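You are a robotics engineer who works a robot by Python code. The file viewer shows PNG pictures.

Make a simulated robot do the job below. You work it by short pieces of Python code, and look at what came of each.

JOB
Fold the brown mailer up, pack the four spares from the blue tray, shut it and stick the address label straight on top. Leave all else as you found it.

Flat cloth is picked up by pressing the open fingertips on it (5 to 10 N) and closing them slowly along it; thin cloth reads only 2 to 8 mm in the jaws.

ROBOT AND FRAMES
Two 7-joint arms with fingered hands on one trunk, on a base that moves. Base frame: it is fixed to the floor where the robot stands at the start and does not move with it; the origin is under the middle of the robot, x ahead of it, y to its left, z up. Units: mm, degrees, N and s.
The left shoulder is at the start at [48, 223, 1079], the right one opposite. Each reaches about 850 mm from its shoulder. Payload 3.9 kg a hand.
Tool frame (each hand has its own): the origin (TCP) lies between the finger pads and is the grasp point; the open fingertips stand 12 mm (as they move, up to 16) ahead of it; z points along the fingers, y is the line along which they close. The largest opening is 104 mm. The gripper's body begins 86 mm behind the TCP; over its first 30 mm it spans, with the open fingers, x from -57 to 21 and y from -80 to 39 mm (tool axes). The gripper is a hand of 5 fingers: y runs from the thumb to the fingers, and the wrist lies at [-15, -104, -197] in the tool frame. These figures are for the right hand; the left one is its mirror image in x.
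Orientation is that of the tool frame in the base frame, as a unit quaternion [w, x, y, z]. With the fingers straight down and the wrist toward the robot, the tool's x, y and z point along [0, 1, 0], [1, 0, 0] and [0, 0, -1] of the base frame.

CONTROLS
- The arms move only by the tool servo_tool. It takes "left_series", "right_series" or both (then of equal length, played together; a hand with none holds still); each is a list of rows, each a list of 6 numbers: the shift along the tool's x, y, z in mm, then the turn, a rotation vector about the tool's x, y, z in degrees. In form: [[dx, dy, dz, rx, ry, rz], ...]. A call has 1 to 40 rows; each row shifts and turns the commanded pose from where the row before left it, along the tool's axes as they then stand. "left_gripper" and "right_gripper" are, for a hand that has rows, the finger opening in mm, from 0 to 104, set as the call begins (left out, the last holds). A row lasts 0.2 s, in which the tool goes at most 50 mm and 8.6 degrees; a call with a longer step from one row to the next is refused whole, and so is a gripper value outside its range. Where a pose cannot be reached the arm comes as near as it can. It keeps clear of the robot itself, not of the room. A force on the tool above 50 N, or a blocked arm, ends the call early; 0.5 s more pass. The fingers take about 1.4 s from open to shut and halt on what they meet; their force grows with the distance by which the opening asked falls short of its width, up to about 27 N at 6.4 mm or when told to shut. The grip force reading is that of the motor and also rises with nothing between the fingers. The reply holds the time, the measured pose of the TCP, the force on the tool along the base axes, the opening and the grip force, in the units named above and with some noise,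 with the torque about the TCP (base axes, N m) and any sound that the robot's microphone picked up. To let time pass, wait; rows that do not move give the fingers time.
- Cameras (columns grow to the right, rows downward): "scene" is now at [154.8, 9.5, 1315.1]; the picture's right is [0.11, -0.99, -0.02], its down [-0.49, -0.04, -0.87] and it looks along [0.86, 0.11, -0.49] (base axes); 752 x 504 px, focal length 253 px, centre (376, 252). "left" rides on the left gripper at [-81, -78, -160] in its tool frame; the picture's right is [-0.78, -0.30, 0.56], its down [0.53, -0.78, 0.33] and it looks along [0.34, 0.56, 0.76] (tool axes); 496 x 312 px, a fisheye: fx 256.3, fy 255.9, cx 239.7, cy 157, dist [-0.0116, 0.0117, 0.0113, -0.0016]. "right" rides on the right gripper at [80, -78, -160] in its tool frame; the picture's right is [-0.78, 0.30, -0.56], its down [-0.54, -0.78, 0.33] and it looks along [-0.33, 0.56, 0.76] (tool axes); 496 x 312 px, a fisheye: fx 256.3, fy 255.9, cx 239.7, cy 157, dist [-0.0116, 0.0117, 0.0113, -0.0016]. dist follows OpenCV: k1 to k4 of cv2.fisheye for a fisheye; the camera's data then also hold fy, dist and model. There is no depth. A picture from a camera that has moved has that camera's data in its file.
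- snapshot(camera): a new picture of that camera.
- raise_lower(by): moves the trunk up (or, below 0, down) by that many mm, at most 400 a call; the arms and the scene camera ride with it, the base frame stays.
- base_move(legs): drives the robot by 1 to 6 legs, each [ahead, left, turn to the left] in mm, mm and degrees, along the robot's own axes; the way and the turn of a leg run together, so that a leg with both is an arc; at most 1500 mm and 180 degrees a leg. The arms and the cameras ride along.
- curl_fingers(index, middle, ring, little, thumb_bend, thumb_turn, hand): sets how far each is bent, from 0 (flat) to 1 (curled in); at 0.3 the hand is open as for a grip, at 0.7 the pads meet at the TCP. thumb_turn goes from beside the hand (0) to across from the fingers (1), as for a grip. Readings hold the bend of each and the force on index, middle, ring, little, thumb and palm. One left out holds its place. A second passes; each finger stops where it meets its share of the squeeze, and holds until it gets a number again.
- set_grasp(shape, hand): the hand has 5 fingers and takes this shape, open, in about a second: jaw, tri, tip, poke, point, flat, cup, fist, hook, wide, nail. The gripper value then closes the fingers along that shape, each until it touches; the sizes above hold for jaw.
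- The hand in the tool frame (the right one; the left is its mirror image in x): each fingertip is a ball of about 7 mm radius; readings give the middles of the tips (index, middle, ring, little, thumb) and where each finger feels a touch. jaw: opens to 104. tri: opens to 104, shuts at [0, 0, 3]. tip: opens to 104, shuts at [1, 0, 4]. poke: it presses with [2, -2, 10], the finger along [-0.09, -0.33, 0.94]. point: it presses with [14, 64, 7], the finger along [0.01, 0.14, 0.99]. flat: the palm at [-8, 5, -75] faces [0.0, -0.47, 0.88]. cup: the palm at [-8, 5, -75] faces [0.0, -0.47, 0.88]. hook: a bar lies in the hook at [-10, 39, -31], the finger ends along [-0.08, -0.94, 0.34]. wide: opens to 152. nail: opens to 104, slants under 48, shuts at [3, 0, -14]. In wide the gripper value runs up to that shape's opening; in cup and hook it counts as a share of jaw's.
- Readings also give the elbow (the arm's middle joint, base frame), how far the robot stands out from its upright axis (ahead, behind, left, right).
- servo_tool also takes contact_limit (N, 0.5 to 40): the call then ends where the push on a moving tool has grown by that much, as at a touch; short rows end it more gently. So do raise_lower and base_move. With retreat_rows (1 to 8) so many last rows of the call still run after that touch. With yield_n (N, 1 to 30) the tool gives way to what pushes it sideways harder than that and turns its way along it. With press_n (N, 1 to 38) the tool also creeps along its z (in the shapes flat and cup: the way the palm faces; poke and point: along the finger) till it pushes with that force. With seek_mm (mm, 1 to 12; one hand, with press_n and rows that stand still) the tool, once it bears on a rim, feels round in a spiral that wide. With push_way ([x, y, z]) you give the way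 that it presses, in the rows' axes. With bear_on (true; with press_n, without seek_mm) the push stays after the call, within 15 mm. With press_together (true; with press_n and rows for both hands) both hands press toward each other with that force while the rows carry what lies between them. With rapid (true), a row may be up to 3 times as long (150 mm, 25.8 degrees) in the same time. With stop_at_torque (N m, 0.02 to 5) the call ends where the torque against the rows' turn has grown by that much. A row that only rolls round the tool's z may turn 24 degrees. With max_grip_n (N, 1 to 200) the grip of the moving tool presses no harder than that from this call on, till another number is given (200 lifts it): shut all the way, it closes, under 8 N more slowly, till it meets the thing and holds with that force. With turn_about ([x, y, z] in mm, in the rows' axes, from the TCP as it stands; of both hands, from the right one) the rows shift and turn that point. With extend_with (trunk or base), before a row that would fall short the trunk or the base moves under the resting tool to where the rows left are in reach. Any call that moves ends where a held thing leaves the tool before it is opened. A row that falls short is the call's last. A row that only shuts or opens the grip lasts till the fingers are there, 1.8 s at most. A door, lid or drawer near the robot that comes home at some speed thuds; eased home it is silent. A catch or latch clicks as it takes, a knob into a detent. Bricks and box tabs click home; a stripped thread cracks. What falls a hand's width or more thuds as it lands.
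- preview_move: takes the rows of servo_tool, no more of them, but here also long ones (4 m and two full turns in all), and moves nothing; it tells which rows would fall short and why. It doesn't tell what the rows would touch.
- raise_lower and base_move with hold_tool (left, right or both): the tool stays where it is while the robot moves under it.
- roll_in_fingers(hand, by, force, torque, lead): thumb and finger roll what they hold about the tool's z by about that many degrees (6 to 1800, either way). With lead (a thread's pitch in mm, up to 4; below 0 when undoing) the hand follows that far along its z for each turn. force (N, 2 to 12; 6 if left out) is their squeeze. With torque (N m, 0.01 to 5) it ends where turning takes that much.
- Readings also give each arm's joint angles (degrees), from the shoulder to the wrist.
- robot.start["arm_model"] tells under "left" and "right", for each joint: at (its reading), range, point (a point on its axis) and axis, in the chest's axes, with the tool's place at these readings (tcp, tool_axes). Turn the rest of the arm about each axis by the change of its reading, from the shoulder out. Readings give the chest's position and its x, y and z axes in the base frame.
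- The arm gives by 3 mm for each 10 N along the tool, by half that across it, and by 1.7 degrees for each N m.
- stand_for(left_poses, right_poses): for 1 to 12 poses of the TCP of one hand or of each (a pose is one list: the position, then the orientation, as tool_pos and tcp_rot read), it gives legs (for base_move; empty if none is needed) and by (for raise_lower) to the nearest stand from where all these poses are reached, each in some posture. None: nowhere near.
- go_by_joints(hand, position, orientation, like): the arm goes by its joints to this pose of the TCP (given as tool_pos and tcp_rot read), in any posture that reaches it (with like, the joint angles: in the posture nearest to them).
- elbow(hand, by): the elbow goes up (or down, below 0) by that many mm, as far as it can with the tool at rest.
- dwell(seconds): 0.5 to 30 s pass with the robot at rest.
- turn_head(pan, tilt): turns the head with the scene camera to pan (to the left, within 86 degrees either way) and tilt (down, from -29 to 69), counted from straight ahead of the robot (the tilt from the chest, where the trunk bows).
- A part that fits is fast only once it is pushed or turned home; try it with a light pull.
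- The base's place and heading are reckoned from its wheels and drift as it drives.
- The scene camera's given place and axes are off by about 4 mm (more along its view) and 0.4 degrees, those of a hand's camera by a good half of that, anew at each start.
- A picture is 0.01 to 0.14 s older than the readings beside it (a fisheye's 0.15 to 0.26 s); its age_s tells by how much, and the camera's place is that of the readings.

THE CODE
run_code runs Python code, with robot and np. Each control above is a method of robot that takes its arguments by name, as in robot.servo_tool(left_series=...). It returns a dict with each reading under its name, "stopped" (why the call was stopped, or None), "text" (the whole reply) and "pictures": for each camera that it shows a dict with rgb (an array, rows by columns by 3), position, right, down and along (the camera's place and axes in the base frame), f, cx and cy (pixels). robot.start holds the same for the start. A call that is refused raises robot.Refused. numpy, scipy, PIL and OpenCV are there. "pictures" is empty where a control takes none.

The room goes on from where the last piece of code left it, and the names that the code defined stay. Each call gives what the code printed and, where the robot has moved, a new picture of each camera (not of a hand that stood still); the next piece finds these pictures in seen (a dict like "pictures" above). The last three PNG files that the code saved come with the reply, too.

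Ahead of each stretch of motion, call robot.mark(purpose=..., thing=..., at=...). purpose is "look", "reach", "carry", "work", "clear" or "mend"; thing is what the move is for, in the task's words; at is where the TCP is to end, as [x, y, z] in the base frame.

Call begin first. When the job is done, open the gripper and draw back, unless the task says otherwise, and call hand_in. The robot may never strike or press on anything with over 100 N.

Request:
begin()

```text
The code runs in /workdir/runs/start0.
time_s: 0.0
left_tool_pos: [578.5, 171.8, 1055.4]
left_tcp_rot: [0.0, 0.707, 0.707, -0.001]
left_wrist_force: [0.6, -0.5, 0.5]
left_torque: [0.01, 0.0, -0.03]
left_gripper_width: 103.8
left_finger_force: 0.1
left_shape: jaw
left_bend: [0.3, 0.3, 0.3, 0.3, 0.3, 0.97]
left_finger forces: [0.1, 0.0, 0.1, 0.1, 0.1, 0.0]
left_fingertips: [[-6.0, 57.7, 2.3], [11.3, 59.9, 4.1], [27.8, 60.1, -0.9], [43.1, 56.8, -18.6], [0.9, -59.3, 1.4]]
left_joint angles: [83.3, 22.0, -31.6, 93.4, 39.5, -115.0, 34.1]
left_elbow: [351.1, 335.9, 1018.0]
right_tool_pos: [398.3, -309.2, 1028.4]
right_tcp_rot: [0.0, 0.707, 0.707, -0.001]
right_wrist_force: [0.6, -0.1, 0.1]
right_torque: [0.0, -0.01, 0.03]
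right_gripper_width: 103.6
right_finger_force: 0.0
right_shape: jaw
right_bend: [0.3, 0.3, 0.3, 0.3, 0.3, 0.97]
right_finger forces: [0.0, 0.0, 0.0, 0.1, 0.0, 0.0]
right_fingertips: [[6.0, 58.0, 2.3], [-10.8, 59.3, 4.0], [-27.1, 58.7, 0.2], [-43.0, 57.0, -18.6], [-0.2, -59.3, 1.9]]
right_joint angles: [12.4, 117.1, 14.7, 130.1, 95.8, -60.3, 49.6]
right_elbow: [55.4, -510.7, 1233.5]
trunk travel left (down, up): [-200.0, 191.0]
robot x, y, heading: [-1.0, -2.1, -0.0]
stands out: [655.0, 415.0, 411.0, 594.0]
chest position: [8.8, -0.5, 1081.6]
chest axes: [[0.9912, 0.0001, -0.1325], [0.0, 1.0, 0.0009], [0.1325, -0.0009, 0.9912]]
head pan, tilt: [6.6, 21.9]
at 0 s; pictures: scene, right, left
```

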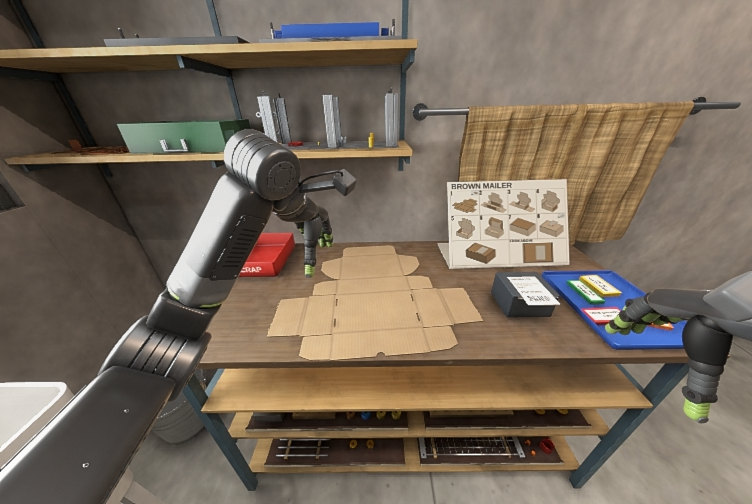

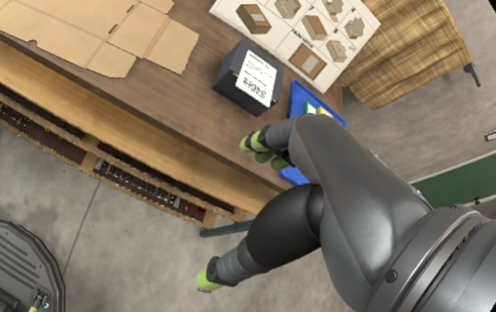

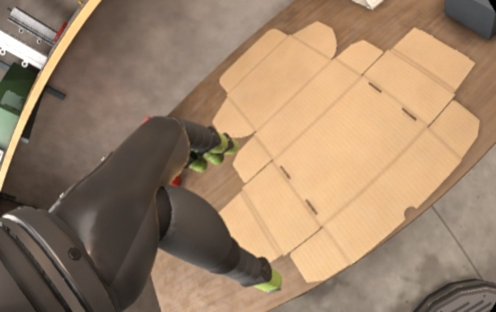

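```python
from PIL import Image
import cv2, json
s=robot.start
print(s.keys())
for k,v in s['pictures'].items():
    print(k,{a:(b if a!='rgb' else b.shape) for a,b in v.items()})
print(json.dumps(s['arm_model'],default=str))
def crop(p,box,sc,name):
    im=Image.fromarray(p['rgb']).crop(box); im=im.resize((int(im.width*sc),int(im.height*sc)),Image.LANCZOS); im.save(name)
P=s['pictures']
crop(P['scene'],(430,170,590,280),7,'a.png')
crop(P['scene'],(250,230,500,370),5,'b.png')
crop(P['scene'],(480,250,752,370),5,'c.png')
```

```text
dict_keys(['stopped', 'text', 'time_s', 'left_tool_pos', 'left_tcp_rot', 'left_wrist_force', 'left_torque', 'left_gripper_width', 'left_finger_force', 'left_shape', 'left_bend', 'left_finger forces', 'left_fingertips', 'left_joint angles', 'left_elbow', 'right_tool_pos', 'right_tcp_rot', 'right_wrist_force', 'right_torque', 'right_gripper_width', 'right_finger_force', 'right_shape', 'right_bend', 'right_finger forces', 'right_fingertips', 'right_joint angles', 'right_elbow', 'trunk travel left (down, up)', 'robot x, y, heading', 'stands out', 'chest position', 'chest axes', 'head pan, tilt', 'pictures', 'arm_model'])
scene {'position': array([ 154.8,    9.5, 1315.1]), 'right': array([ 0.1133, -0.9934, -0.0161]), 'down': array([-0.4907, -0.0419, -0.8703]), 'along': array([ 0.8639,  0.1065, -0.4922]), 'f': 252.8, 'cx': 376.0, 'cy': 252.0, 'age_s': 0.056, 'rgb': (504, 752, 3)}
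right {'position': array([ 319.2, -231. , 1187.5]), 'right': array([ 0.2981, -0.7764,  0.5553]), 'down': array([-0.7774, -0.535 , -0.3308]), 'along': array([ 0.5539, -0.3331, -0.763 ]), 'f': 256.3, 'cx': 239.7, 'cy': 157.0, 'fy': 255.9, 'dist': array([-0.0116,  0.0117,  0.0113, -0.0016]), 'model': 'fisheye', 'age_s': 0.214, 'rgb': (312, 496, 3)}
left {'position': array([ 499.3,   92.8, 1215.5]), 'right': array([-0.2973, -0.7762, -0.5561]), 'down': array([-0.7783,  0.5344, -0.3298]), 'along': array([ 0.5531,  0.3348, -0.7629]), 'f': 256.3, 'cx': 239.7, 'cy': 157.0, 'fy': 255.9, 'dist': array([-0.0116,  0.0117,  0.0113, -0.0016]), 'model': 'fisheye', 'age_s': 0.237, 'rgb': (312, 496, 3)}
{"left": {"at": [83.29, 21.98, -31.6, 93.43, 39.52, -115.04, 34.1], "range": [[-66.0, 170.0], [-23.0, 147.0], [-147.0, 147.0], [2.0, 144.0], [-164.0, 164.0], [-115.0, 115.0], [-172.0, 172.0]], "point": [[38.6, 154.5, 0.4], [38.6, 224.0, 0.3], [129.1, 260.8, -10.3], [346.2, 336.9, -18.4], [388.0, 294.7, 60.6], [436.8, 190.5, 231.0], [475.4, 190.5, 191.8]], "axis": [[-0.0001, -1.0, 0.0009], [0.1155, 0.0009, 0.9933], [-0.9212, -0.3741, 0.1075], [0.256, -0.7904, -0.5566], [-0.2375, 0.5067, -0.8288], [-0.3988, -0.8288, -0.3924], [-0.7019, 0.0005, 0.7122]], "slides": [false, false, false, false, false, false, false], "tcp": [566.4, 175.4, 49.3], "tool_axes": [[-0.0006, 1.0, -0.0013], [0.9913, 0.0007, 0.132], [0.132, -0.0012, -0.9913]]}, "right": {"at": [12.44, 117.12, 14.68, 130.1, 95.78, -60.28, 49.6], "range": [[-66.0, 170.0], [-23.0, 147.0], [-147.0, 147.0], [2.0, 144.0], [-164.0, 164.0], [-115.0, 115.0], [-172.0, 172.0]], "point": [[38.6, -152.6, 0.6], [38.6, -222.1, 0.7], [28.8, -309.5, 44.5], [24.1, -511.2, 155.3], [106.6, -459.3, 171.7], [260.5, -323.2, 180.2], [299.1, -323.3, 141.1]], "axis":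 [[-0.0001, -1.0, 0.0009], [-0.9763, -0.0001, -0.2166], [-0.0988, -0.8897, 0.4458], [-0.4339, 0.4417, 0.7853], [0.7487, 0.6616, 0.0415], [0.5424, -0.6473, 0.5355], [0.7022, -0.0006, -0.712]], "slides": [false, false, false, false, false, false, false], "tcp": [390.1, -308.4, -1.5], "tool_axes": [[-0.0003, 1.0, -0.0012], [0.9912, 0.0005, 0.1323], [0.1323, -0.0011, -0.9912]]}}
at 0 s; pictures: a.png, b.png, c.png
```

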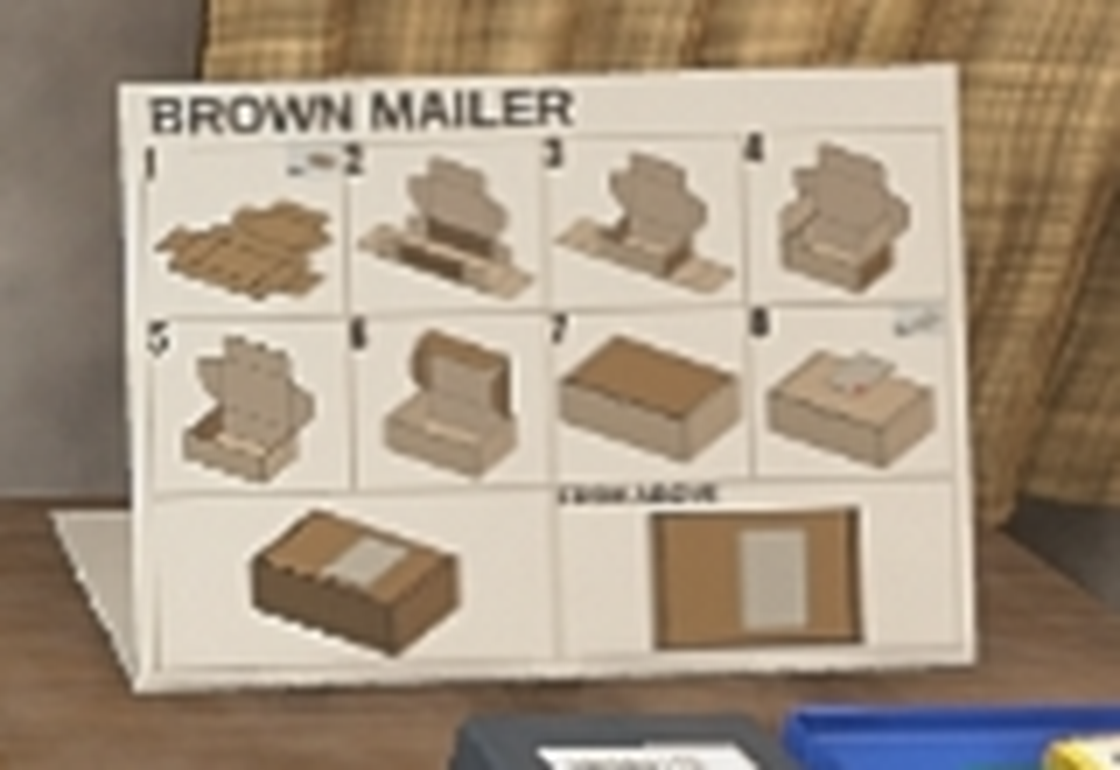

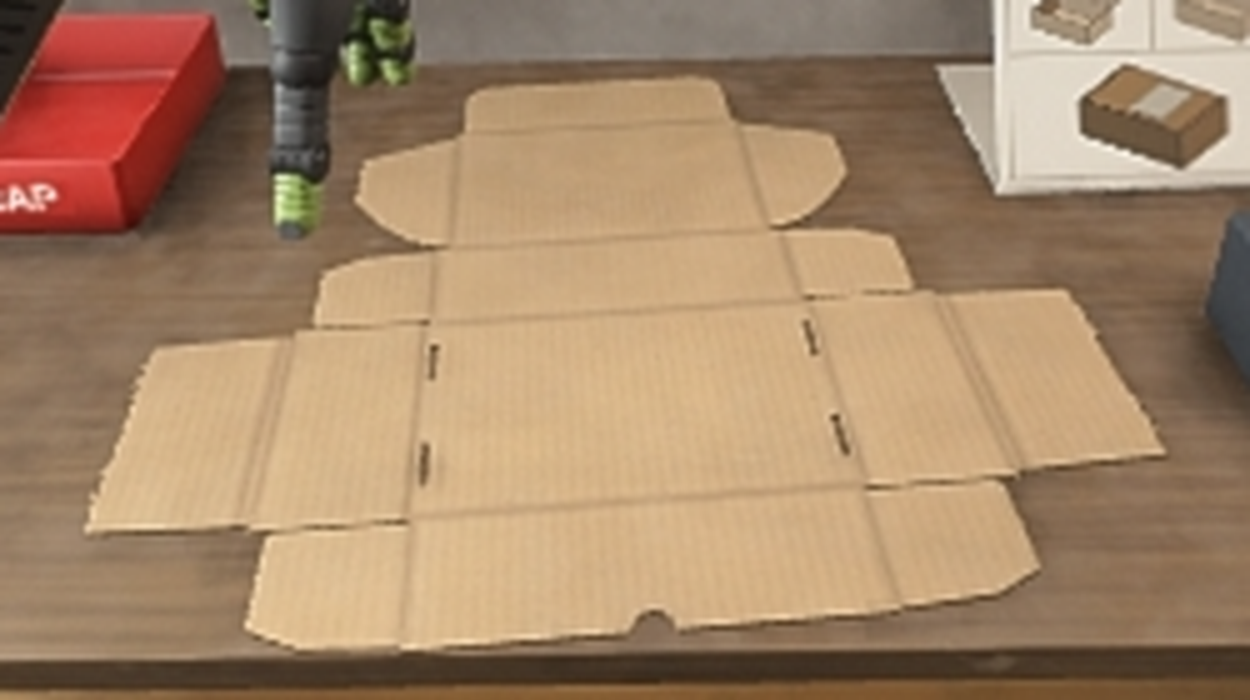

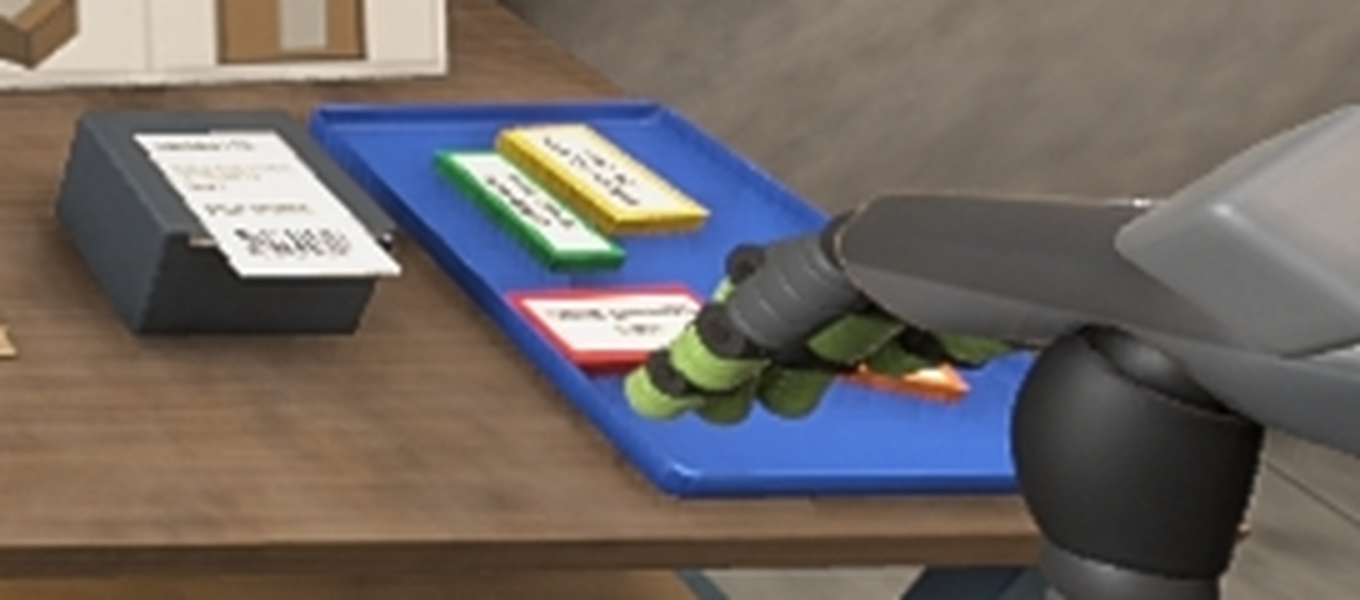

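```python
import numpy as np
from scipy.spatial.transform import Rotation as Rot
np.set_printoptions(precision=1,suppress=True)
def snap(cam,n=1):
    acc=None
    for i in range(n):
        r=robot.snapshot(camera=cam); p=r['pictures'][cam]
        acc=p['rgb'].astype(float) if acc is None else acc+p['rgb']
    p=dict(p); p['rgb']=np.clip(acc/n+0.5,0,255).astype(np.uint8); return p
def ray(p,u,v):
    x=(u-p['cx'])/p['f']; y=(v-p['cy'])/p.get('fy',p['f'])
    if p.get('model')=='fisheye':
        td=np.hypot(x,y); k=p['dist']; t=td
        for i in range(20):
            t=td/(1+k[0]*t**2+k[1]*t**4+k[2]*t**6+k[3]*t**8)
        d=np.array([np.sin(t)*x/max(td,1e-9),np.sin(t)*y/max(td,1e-9),np.cos(t)])
    else: d=np.array([x,y,1.])
    d=d[0]*np.array(p['right'])+d[1]*np.array(p['down'])+d[2]*np.array(p['along'])
    return d/np.linalg.norm(d)
def proj(p,X):
    X=np.atleast_2d(X)-np.array(p['position'])
    x=X@p['right'];y=X@p['down'];z=X@p['along']
    if p.get('model')=='fisheye':
        r=np.hypot(x,y);t=np.arctan2(r,z);k=p['dist']
        td=t*(1+k[0]*t**2+k[1]*t**4+k[2]*t**6+k[3]*t**8)
        return np.stack([p['cx']+p['f']*td*x/np.maximum(r,1e-9),p['cy']+p['fy']*td*y/np.maximum(r,1e-9)],1)
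    return np.stack([p['cx']+p['f']*x/z,p['cy']+p['f']*y/z],1)
def onz(p,u,v,z):
    d=ray(p,u,v);o=np.array(p['position']);return o+d*(z-o[2])/d[2]
def tri(obs):
    A=np.zeros((3,3));b=np.zeros(3)
    for p,u,v in obs:
        d=ray(p,u,v);M=np.eye(3)-np.outer(d,d);A+=M;b+=M@np.array(p['position'])
    X=np.linalg.solve(A,b)
    return X,[float(np.linalg.norm(np.cross(X-p['position'],ray(p,u,v)))) for p,u,v in obs]
def ortho(p,z,x0,x1,y0,y1,sc=2,name=None,grid=50):
    xs=np.arange(x1,x0,-1/sc);ys=np.arange(y1,y0,-1/sc)
    X,Y=np.meshgrid(xs,ys,indexing='ij')
    uv=proj(p,np.stack([X.ravel(),Y.ravel(),np.full(X.size,z)],1)).astype(np.float32)
    im=cv2.remap(p['rgb'],uv[:,0].reshape(X.shape),uv[:,1].reshape(X.shape),cv2.INTER_CUBIC)
    if grid:
        for x in range(int(np.ceil(x0/grid)*grid),int(x1),grid):
            r=int((x1-x)*sc);cv2.line(im,(0,r),(12,r),(0,255,255),1);cv2.putText(im,str(x),(14,r+4),0,0.4,(0,255,255),1)
            for y in range(int(np.ceil(y0/grid)*grid),int(y1),grid):
                cv2.drawMarker(im,(int((y1-y)*sc),r),(0,255,255),0,5)
        for y in range(int(np.ceil(y0/grid)*grid),int(y1),grid):
            c=int((y1-y)*sc);cv2.putText(im,str(y),(c-12,12),0,0.4,(0,255,255),1)
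    if name: Image.fromarray(im).save(name)
    return im
S0=snap('scene',8);L0=snap('left',8);R0=snap('right',8)
crop(L0,(200,0,496,312),4,'a.png')
crop(R0,(0,0,400,200),4,'b.png')
crop(S0,(440,175,576,275),10,'c.png')
```

```text
at 0 s; pictures: a.png, b.png, c.png
```

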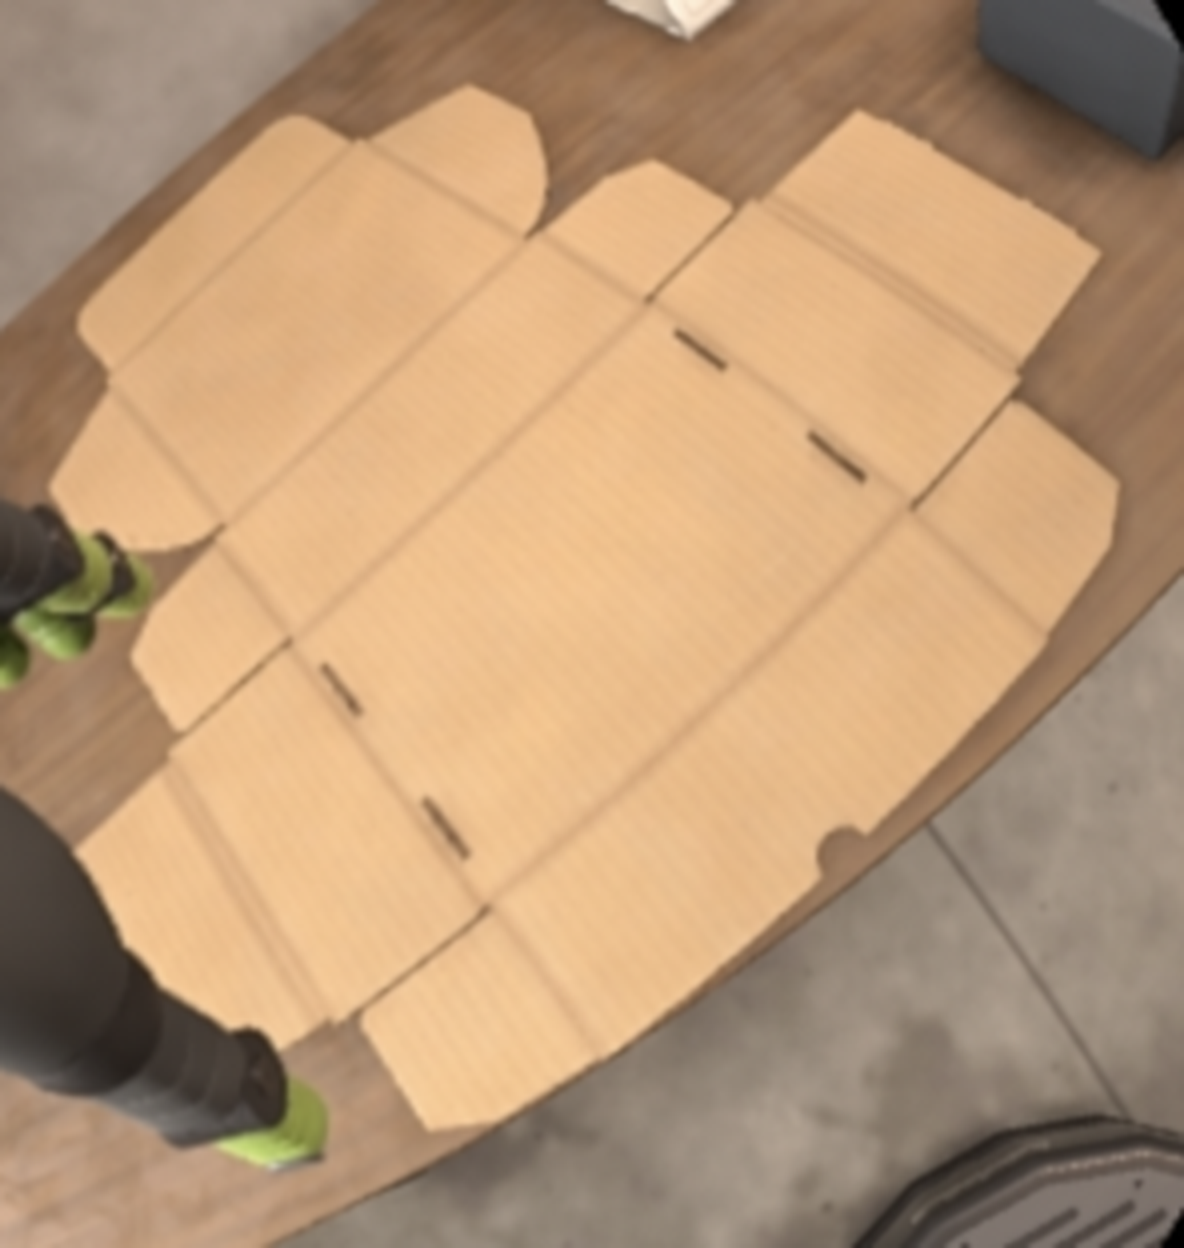

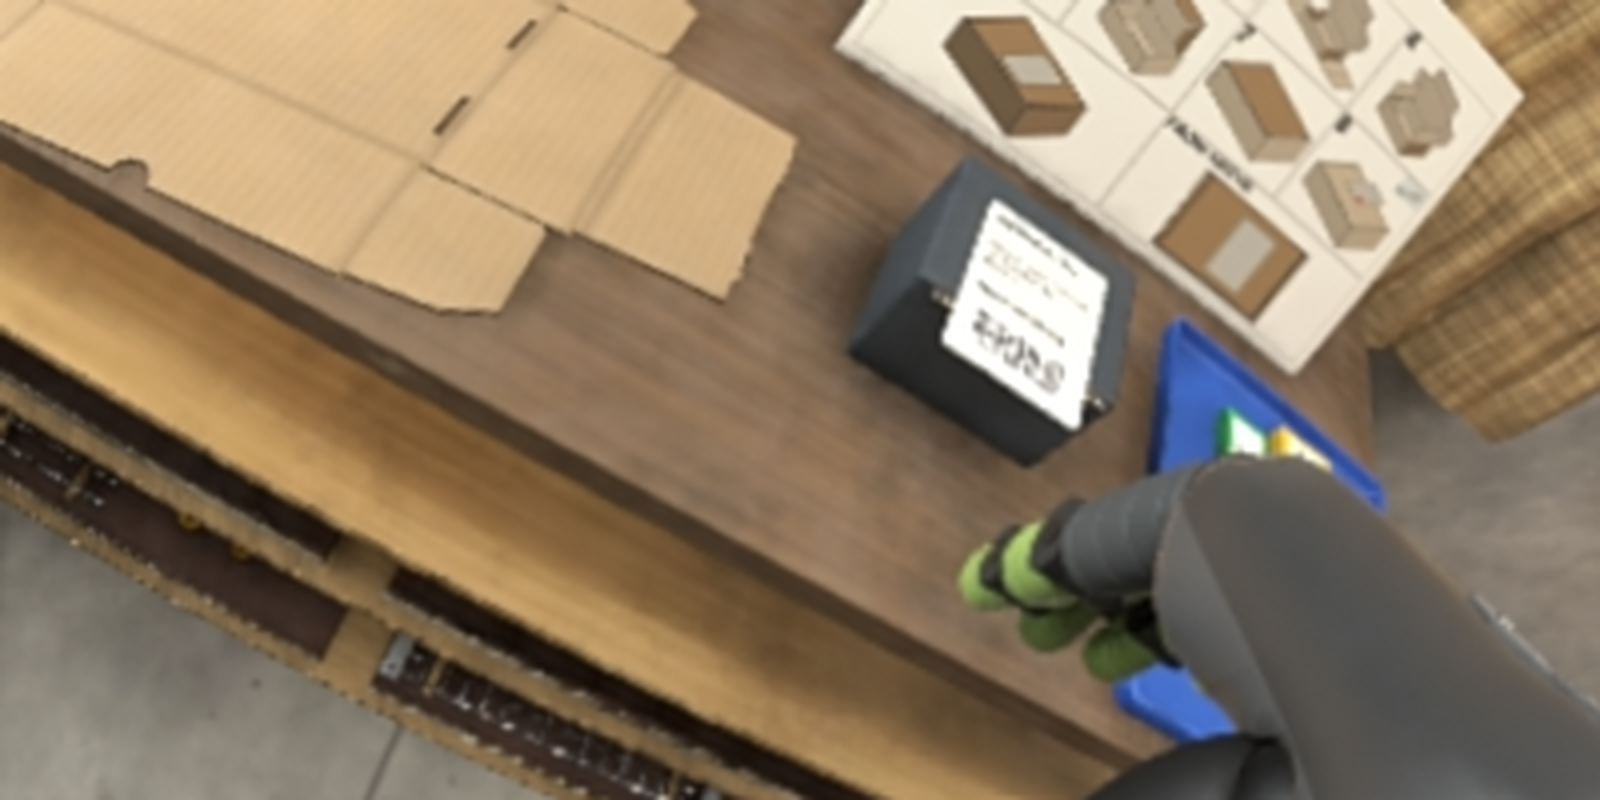

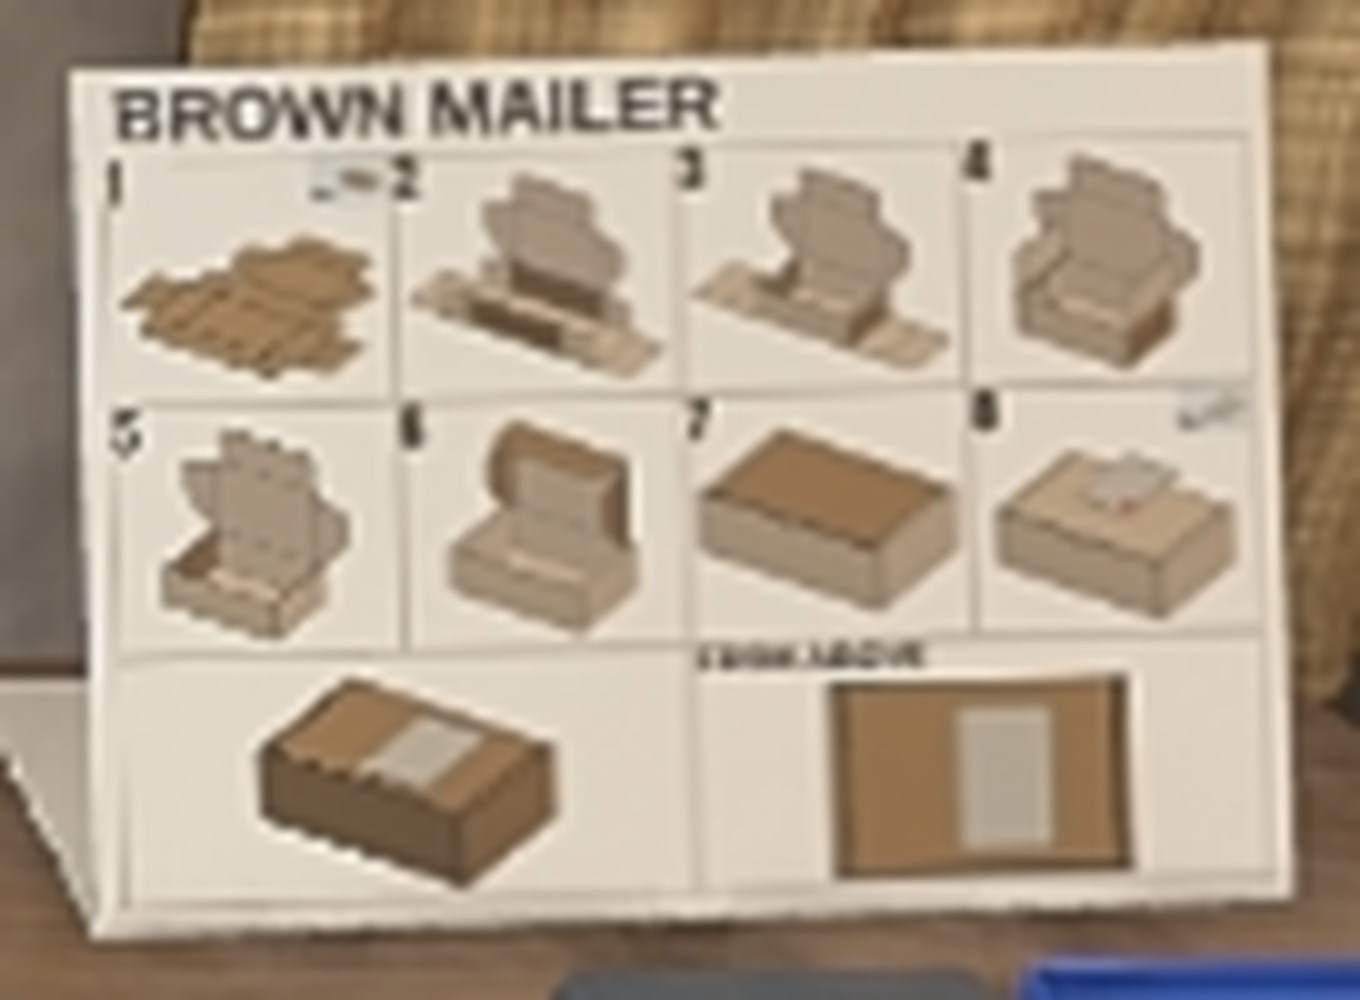

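```python
sc=lambda a:(S0,250+a[0]/5,230+a[1]/5)
lc=lambda a:(L0,200+a[0]/4,a[1]/4)
rc=lambda a:(R0,a[0]/4,a[1]/4)
for o in [[sc((434,361)),lc((341,688))],[sc((425,464)),lc((446,827))],[sc((811,337)),lc((701,349)),rc((522,35))],[sc((840,433)),lc((837,456)),rc((452,116))],[sc((1067,289)),lc((858,110)),rc((796,139))],[sc((1165,454)),lc((1101,253)),rc((724,299))],[sc((1040,568)),lc((1120,484)),rc((499,312))],[sc((246,627)),lc((430,1131))],[sc((364,160)),lc((48,487))]]:
    print(tri(o), tri(o[1:])[0] if len(o)>2 else '')
```

```text
(array([692.4, 190. , 839.5]), [0.5411441146425233, 0.5411441146426115]) 
(array([617.2, 176.1, 836.2]), [0.508117989222428, 0.5081179892222473]) 
(array([746.8, -26.1, 821.6]), [6.214380437757951, 3.3954388092774153, 3.8039389284557985]) [746.8 -27.8 817.3]
(array([667.2, -41.1, 822.4]), [6.340865859561455, 3.4376548380731284, 4.249490359251098]) [666.8 -43.1 817.8]
(array([ 807.1, -184.2,  822.3]), [6.1241045770841405, 3.198960333596045, 3.6476648985392806]) [ 807.3 -186.4  818. ]
(array([ 668.5, -210.3,  822.7]), [5.977739852775018, 3.1000054642113195, 4.1364646677745265]) [ 668.1 -213.2  818.5]
(array([ 585.6, -132.7,  823.4]), [5.896412990070495, 3.3142890338926545, 4.338832538388985]) [ 584.6 -135.2  819.1]
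(array([511.4, 230.2, 836.7]), [1.1185064456399192, 1.1185064456398042]) 
(array([891.6, 289.7, 844.9]), [1.7107708894900642, 1.7107708894899991])
at 0 s; pictures: none, as the robot has not moved
```

```python
from scipy.optimize import least_squares
obs=[[sc((434,361)),lc((341,688))],[sc((425,464)),lc((446,827))],[sc((811,337)),lc((701,349)),rc((522,35))],[sc((840,433)),lc((837,456)),rc((452,116))],[sc((1067,289)),lc((858,110)),rc((796,139))],[sc((1165,454)),lc((1101,253)),rc((724,299))],[sc((1040,568)),lc((1120,484)),rc((499,312))],[sc((246,627)),lc((430,1131))],[sc((364,160)),lc((48,487))],
 [sc((866,488)),lc((912,508)),rc((427,167))],[sc((408,521)),lc((488,909))],[sc((806,298)),lc((648,299)),rc((557,8))],[sc((428,324)),lc((290,640))],[sc((654,609)),lc((826,834)),rc((135,160))],[sc((835,134)),lc((470,85))],[sc((777,226)),lc((527,237))],[sc((446,246)),lc((223,525))],[sc((896,236)),lc((653,158))]]
def adj(p,d):
    q=dict(p);Rm=Rot.from_rotvec(np.radians(d[3:6])).as_matrix()
    q['position']=np.array(p['position'])+d[:3]
    for k in('right','down','along'):q[k]=Rm@np.array(p[k])
    return q
cams=[S0,L0,R0]
def res(x):
    cs={id(c):adj(c,x[1+6*i:7+6*i]) for i,c in enumerate(cams)}
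    r=[]
    for j,o in enumerate(obs):
        X=np.array([x[19+2*j],x[20+2*j],x[0]])
        for p,u,v in o: r+=list((proj(cs[id(p)],X)[0]-[u,v])/0.4)
    for i,(a,b) in enumerate([(3,.35),(2,.4),(2,.4)]):
        r+=list(x[1+6*i:4+6*i]/a)+list(x[4+6*i:7+6*i]/b)
    return np.array(r)
x0=np.r_[820,np.zeros(18),np.concatenate([onz(*o[0],820)[:2] for o in obs])]
sol=least_squares(res,x0);x=sol.x
print(x[0]);print(np.round(x[1:19].reshape(3,6),2).tolist());print(x[19:].reshape(-1,2));print(np.round(sol.fun*0.4,1))
print('sd z',np.sqrt(np.linalg.inv(sol.jac.T@sol.jac)[0,0]))
ZT=x[0];Sa=adj(S0,x[1:7]);La=adj(L0,x[7:13]);Ra=adj(R0,x[13:19])
ortho(La,ZT,480,1120,-260,420,1.8,'a.png');ortho(Sa,ZT,450,1200,-800,600,1.1,'b.png');
```

```text
824.0119674146221
[[-2.76, -3.09, -0.57, -0.04, 0.08, -0.05], [1.25, -0.31, 0.85, -0.2, -0.33, 0.01], [-0.03, 1.69, -0.6, 0.14, -0.43, 0.01]]
[[ 704.9  192.1]
 [ 624.9  176.8]
 [ 746.8  -27.3]
 [ 667.7  -42.4]
 [ 807.8 -185.1]
 [ 669.4 -211.4]
 [ 586.6 -133.9]
 [ 515.8  232.2]
 [ 919.3  298.6]
 [ 631.   -54.7]
 [ 586.2  175.4]
 [ 784.8  -24.8]
 [ 739.6  204.3]
 [ 544.4   48.4]
 [ 986.7  -46.5]
 [ 860.3   -3. ]
 [ 818.4  211.1]
 [ 856.5  -83.6]]
[-0.1 -0.   0.  -0.  -0.  -0.2  0.1  0.1  0.1  0.1 -0.1 -0.  -0.1  0.
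  0.3  0.2 -0.2 -0.1 -0.2 -0.1 -0.3  0.1 -0.1  0.2  0.3  0.1  0.1 -0.
 -0.1  0.1  0.  -0.   0.2  0.2 -0.2 -0.1 -0.2  0.   0.2  0.4 -0.2 -0.1
  0.1 -0.1 -0.   0.1  0.4 -0.3  0.2 -0.6 -1.  -0.2  0.  -0.2  0.1  0.1
  0.1 -0.1  0.1  0.3  0.2 -0.3  0.1 -0.4  0.1  0.2 -0.5  0.3 -0.1  0.2
  0.8  0.3 -0.3 -0.   0.2 -0.2 -0.8  0.1  0.3 -0.4  0.4 -0.1 -0.2  0.2
 -0.2 -0.   0.1 -0.1 -0.4 -0.4 -0.1 -0.   0.1 -0.1  0.3 -0.1  0.2 -0.2
 -0.3  0.  -0.   0.3 -0.1  0.1 -0.4  0. ]
sd z 3.744762358715612
at 0 s; pictures: a.png, b.png
```

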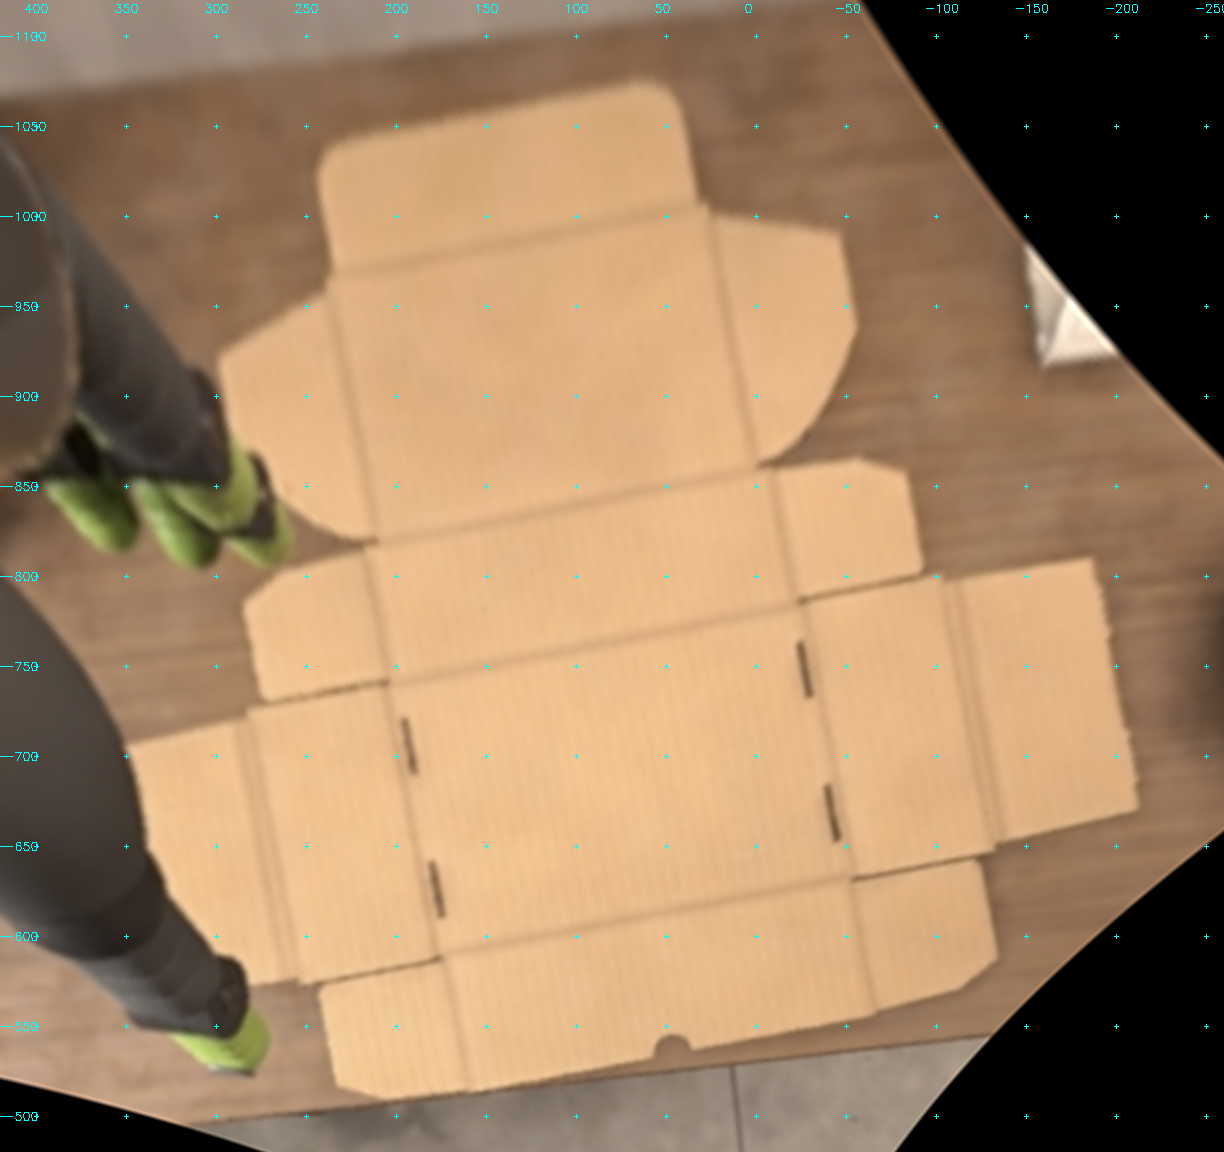

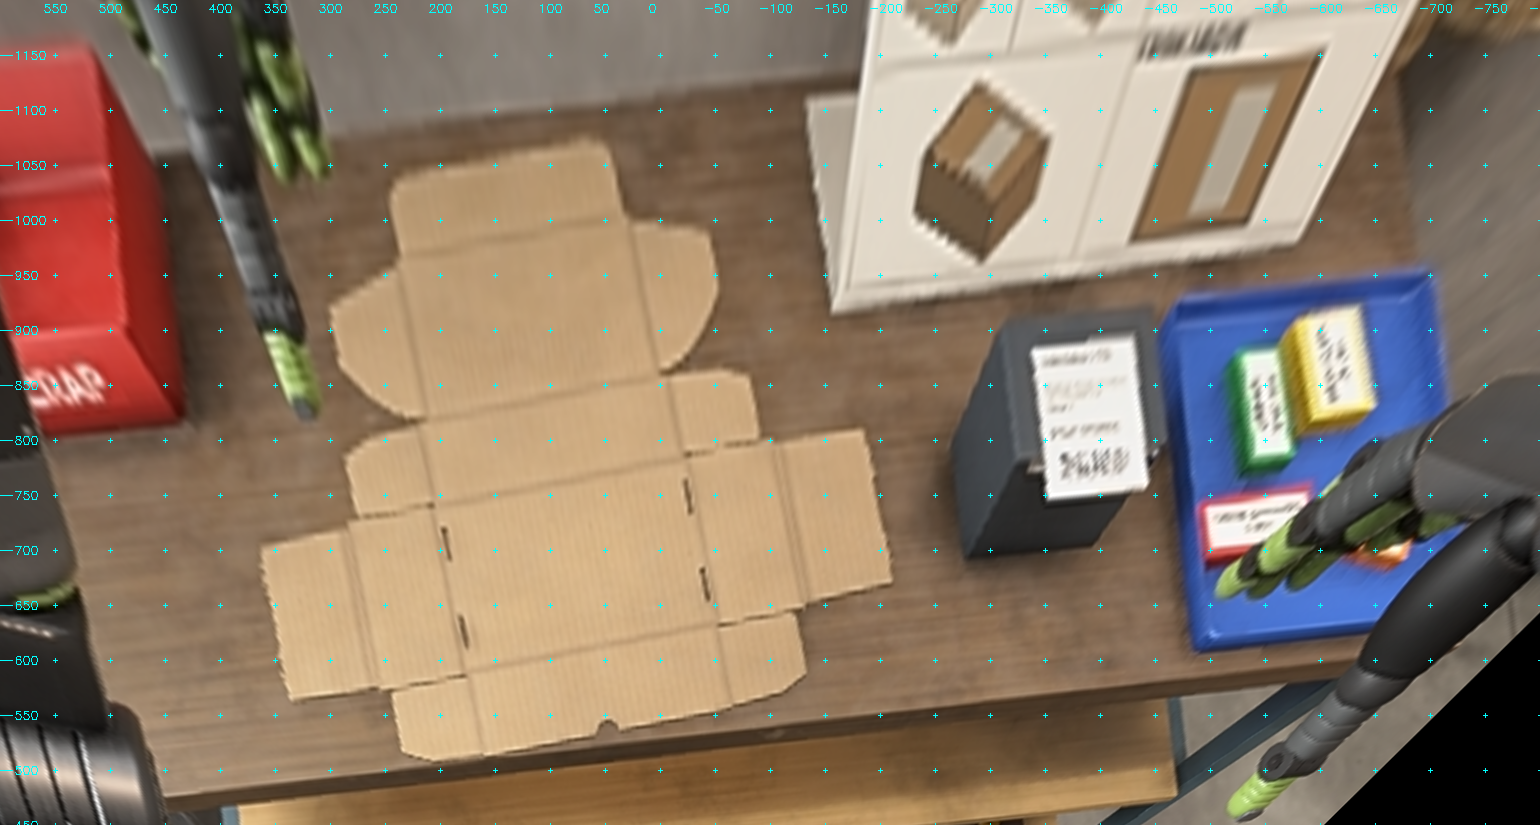

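```python
class Fr:
    def __init__(s,x,y,z,a): s.o=np.array([x,y,z],float); s.a=a; s.R=Rot.from_euler('z',a,degrees=True).as_matrix()
    def w(s,p): return np.asarray(p,float)@s.R.T+s.o
    def l(s,P): return (np.asarray(P,float)-s.o)@s.R
B=Fr(685.4,75.05,824,10.85)
def orthoF(p,F,z,u0,u1,v0,v1,sc=2,name=None,grid=20):
    us=np.arange(u1,u0,-1/sc);vs=np.arange(v1,v0,-1/sc)
    U,V=np.meshgrid(us,vs,indexing='ij')
    uv=proj(p,F.w(np.stack([U.ravel(),V.ravel(),np.full(U.size,z)],1))).astype(np.float32)-0.5
    im=cv2.remap(p['rgb'],uv[:,0].reshape(U.shape),uv[:,1].reshape(U.shape),cv2.INTER_CUBIC)
    if grid:
        for x in range(int(np.ceil(u0/grid)*grid),int(u1),grid):
            r=int((u1-x)*sc);cv2.putText(im,str(x),(2,r+4),0,0.4,(0,255,255),1)
            for y in range(int(np.ceil(v0/grid)*grid),int(v1),grid):
                cv2.circle(im,(int((v1-y)*sc),r),1,(0,120,255),-1)
        for y in range(int(np.ceil(v0/grid)*grid),int(v1),grid):
            c=int((v1-y)*sc);cv2.putText(im,str(y),(c-12,12),0,0.35,(0,255,255),1)
    if name: Image.fromarray(im).save(name)
    return im
orthoF(La,B,0,-190,400,-300,300,2.2,'a.png')
for z in (100,200,300): print(z,onz(La,200+1080/4,1118/4,z),onz(Ra,50,240,z),onz(Ra,64,290,z))
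print(tri([(La,200+1139/4,1184/4),(Ra,20,270)]))
crop(L0,(190,110,300,300),6,'b.png');crop(S0,(280,190,350,290),10,'c.png')
```

```text
100 [ 231.  -131.6  100. ] [283.4 -85.7 100. ] [ 136.3 -220.2  100. ]
200 [ 255.1 -111.5  200. ] [286.7 -98.9 200. ] [ 153.1 -221.   200. ]
300 [279.3 -91.4 300. ] [ 289.9 -112.1  300. ] [ 169.9 -221.8  300. ]
(array([193.4, -91. , 361.8]), [30.378950637529243, 30.37895063752923])
at 0 s; pictures: a.png, b.png, c.png
```

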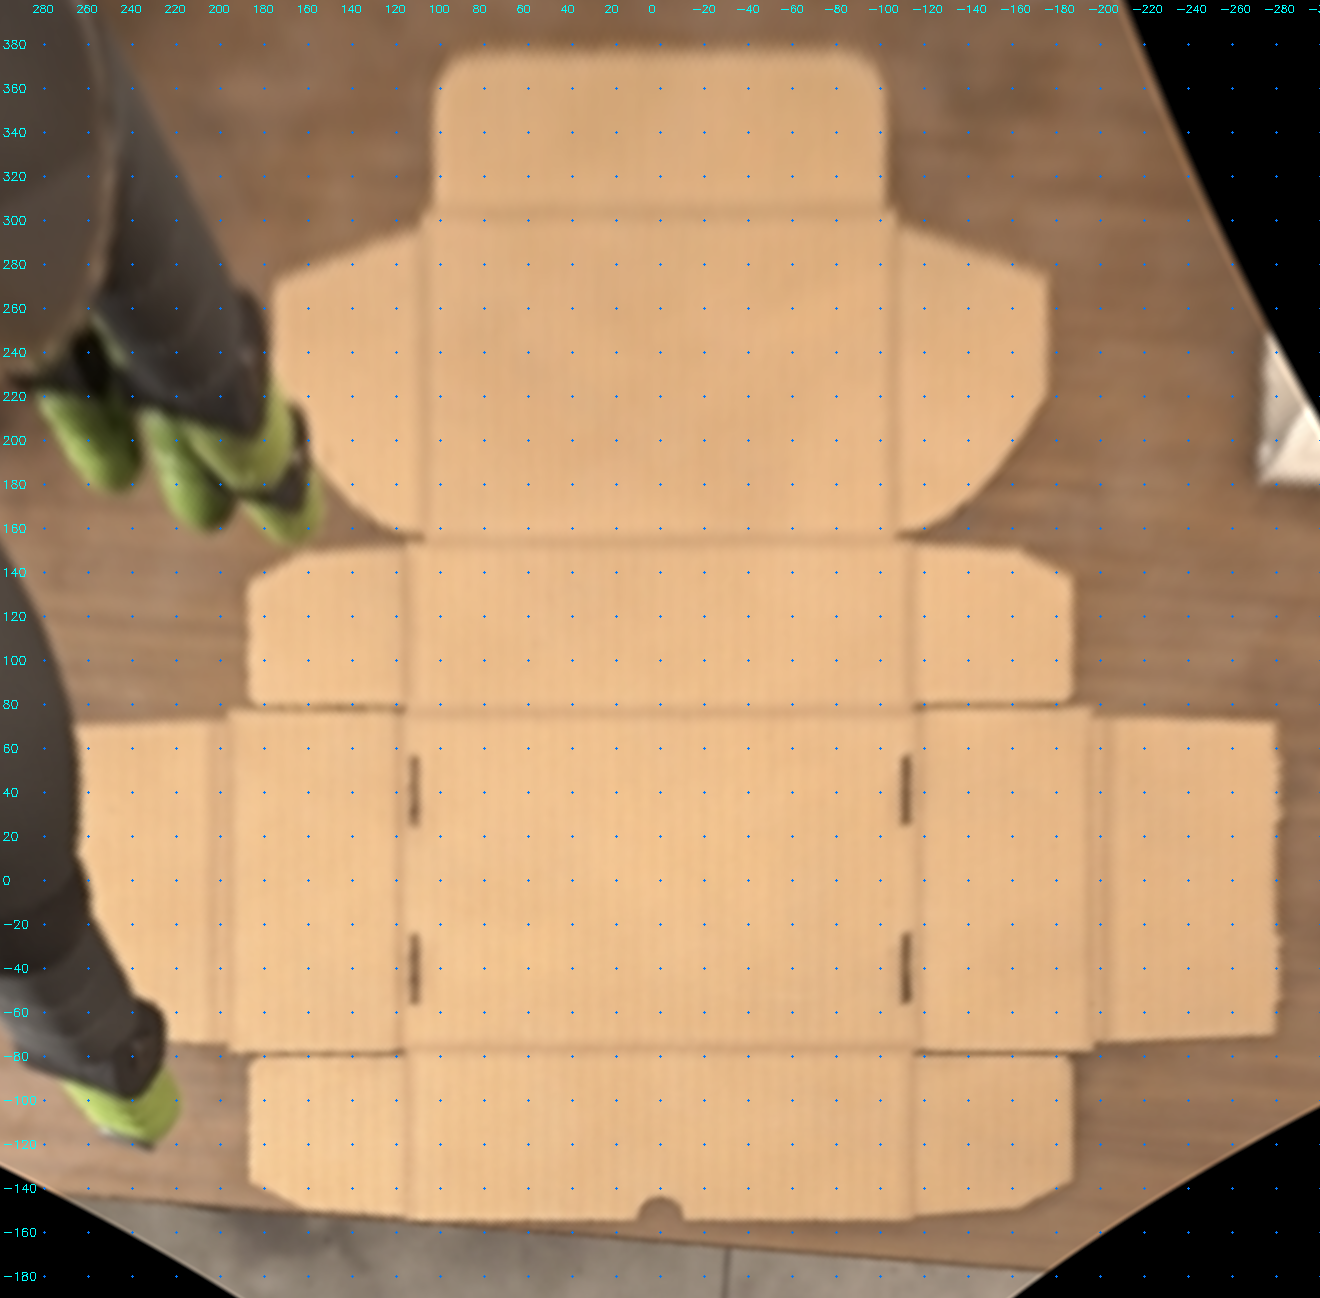

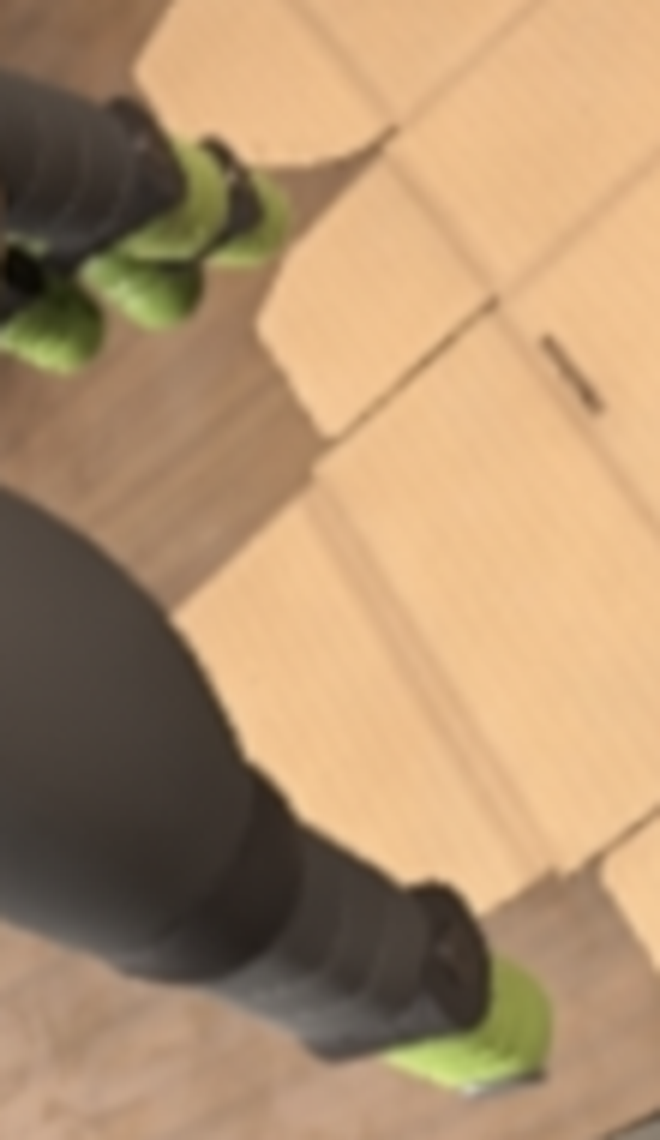

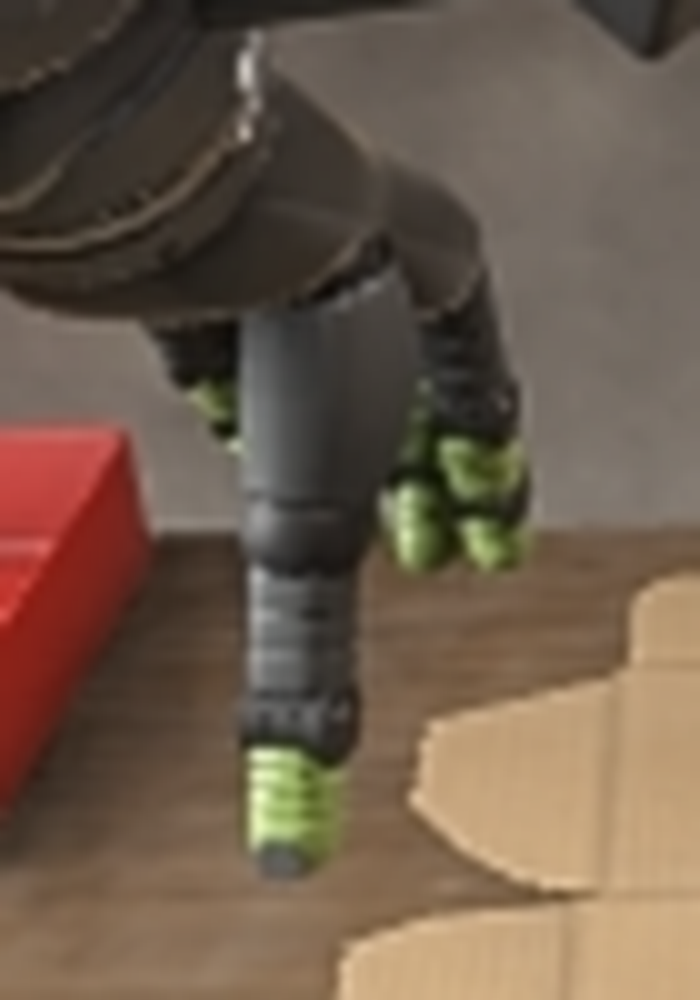

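```python
def q2R(q): return Rot.from_quat([q[1],q[2],q[3],q[0]]).as_matrix()
def R2q(R):
    q=Rot.from_matrix(R).as_quat(); return [float(q[3]),float(q[0]),float(q[1]),float(q[2])]
st=robot.snapshot(camera='scene'); print(st.keys())
ST=dict(robot.start)
def pose(h,s=None):
    s=s or ST
    return np.array(s[h+'_tool_pos'],float),q2R(s[h+'_tcp_rot'])
def toolview(p,h,xt,name,y0=-100,y1=100,z0=-80,z1=30,sc=6,s=None):
    s=s or ST
    o,R=pose(h,s)
    ys=np.arange(y0,y1,1/sc);zs=np.arange(z0,z1,1/sc)
    Z,Y=np.meshgrid(zs,ys,indexing='ij')
    uv=proj(p,np.stack([np.full(Z.size,xt),Y.ravel(),Z.ravel()],1)@R.T+o).astype(np.float32)
    im=cv2.remap(p['rgb'],uv[:,0].reshape(Z.shape),uv[:,1].reshape(Z.shape),cv2.INTER_CUBIC)
    for t in s[h+'_fingertips']:
        cv2.circle(im,(int((t[1]-y0)*sc),int((t[2]-z0)*sc)),7*sc,(255,0,0),1)
    for y in range(y0,y1,10):
        for z in range(z0,z1,10): cv2.circle(im,((y-y0)*sc,(z-z0)*sc),1,(0,255,255),-1)
    Image.fromarray(im).save(name)
toolview(L0,'left',0,'a.png');toolview(R0,'right',0,'b.png')
crop(S0,(590,270,752,440),7,'c.png')
```

```text
dict_keys(['stopped', 'text', 'taken', 'pictures'])
at 0 s; pictures: a.png, b.png, c.png
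```

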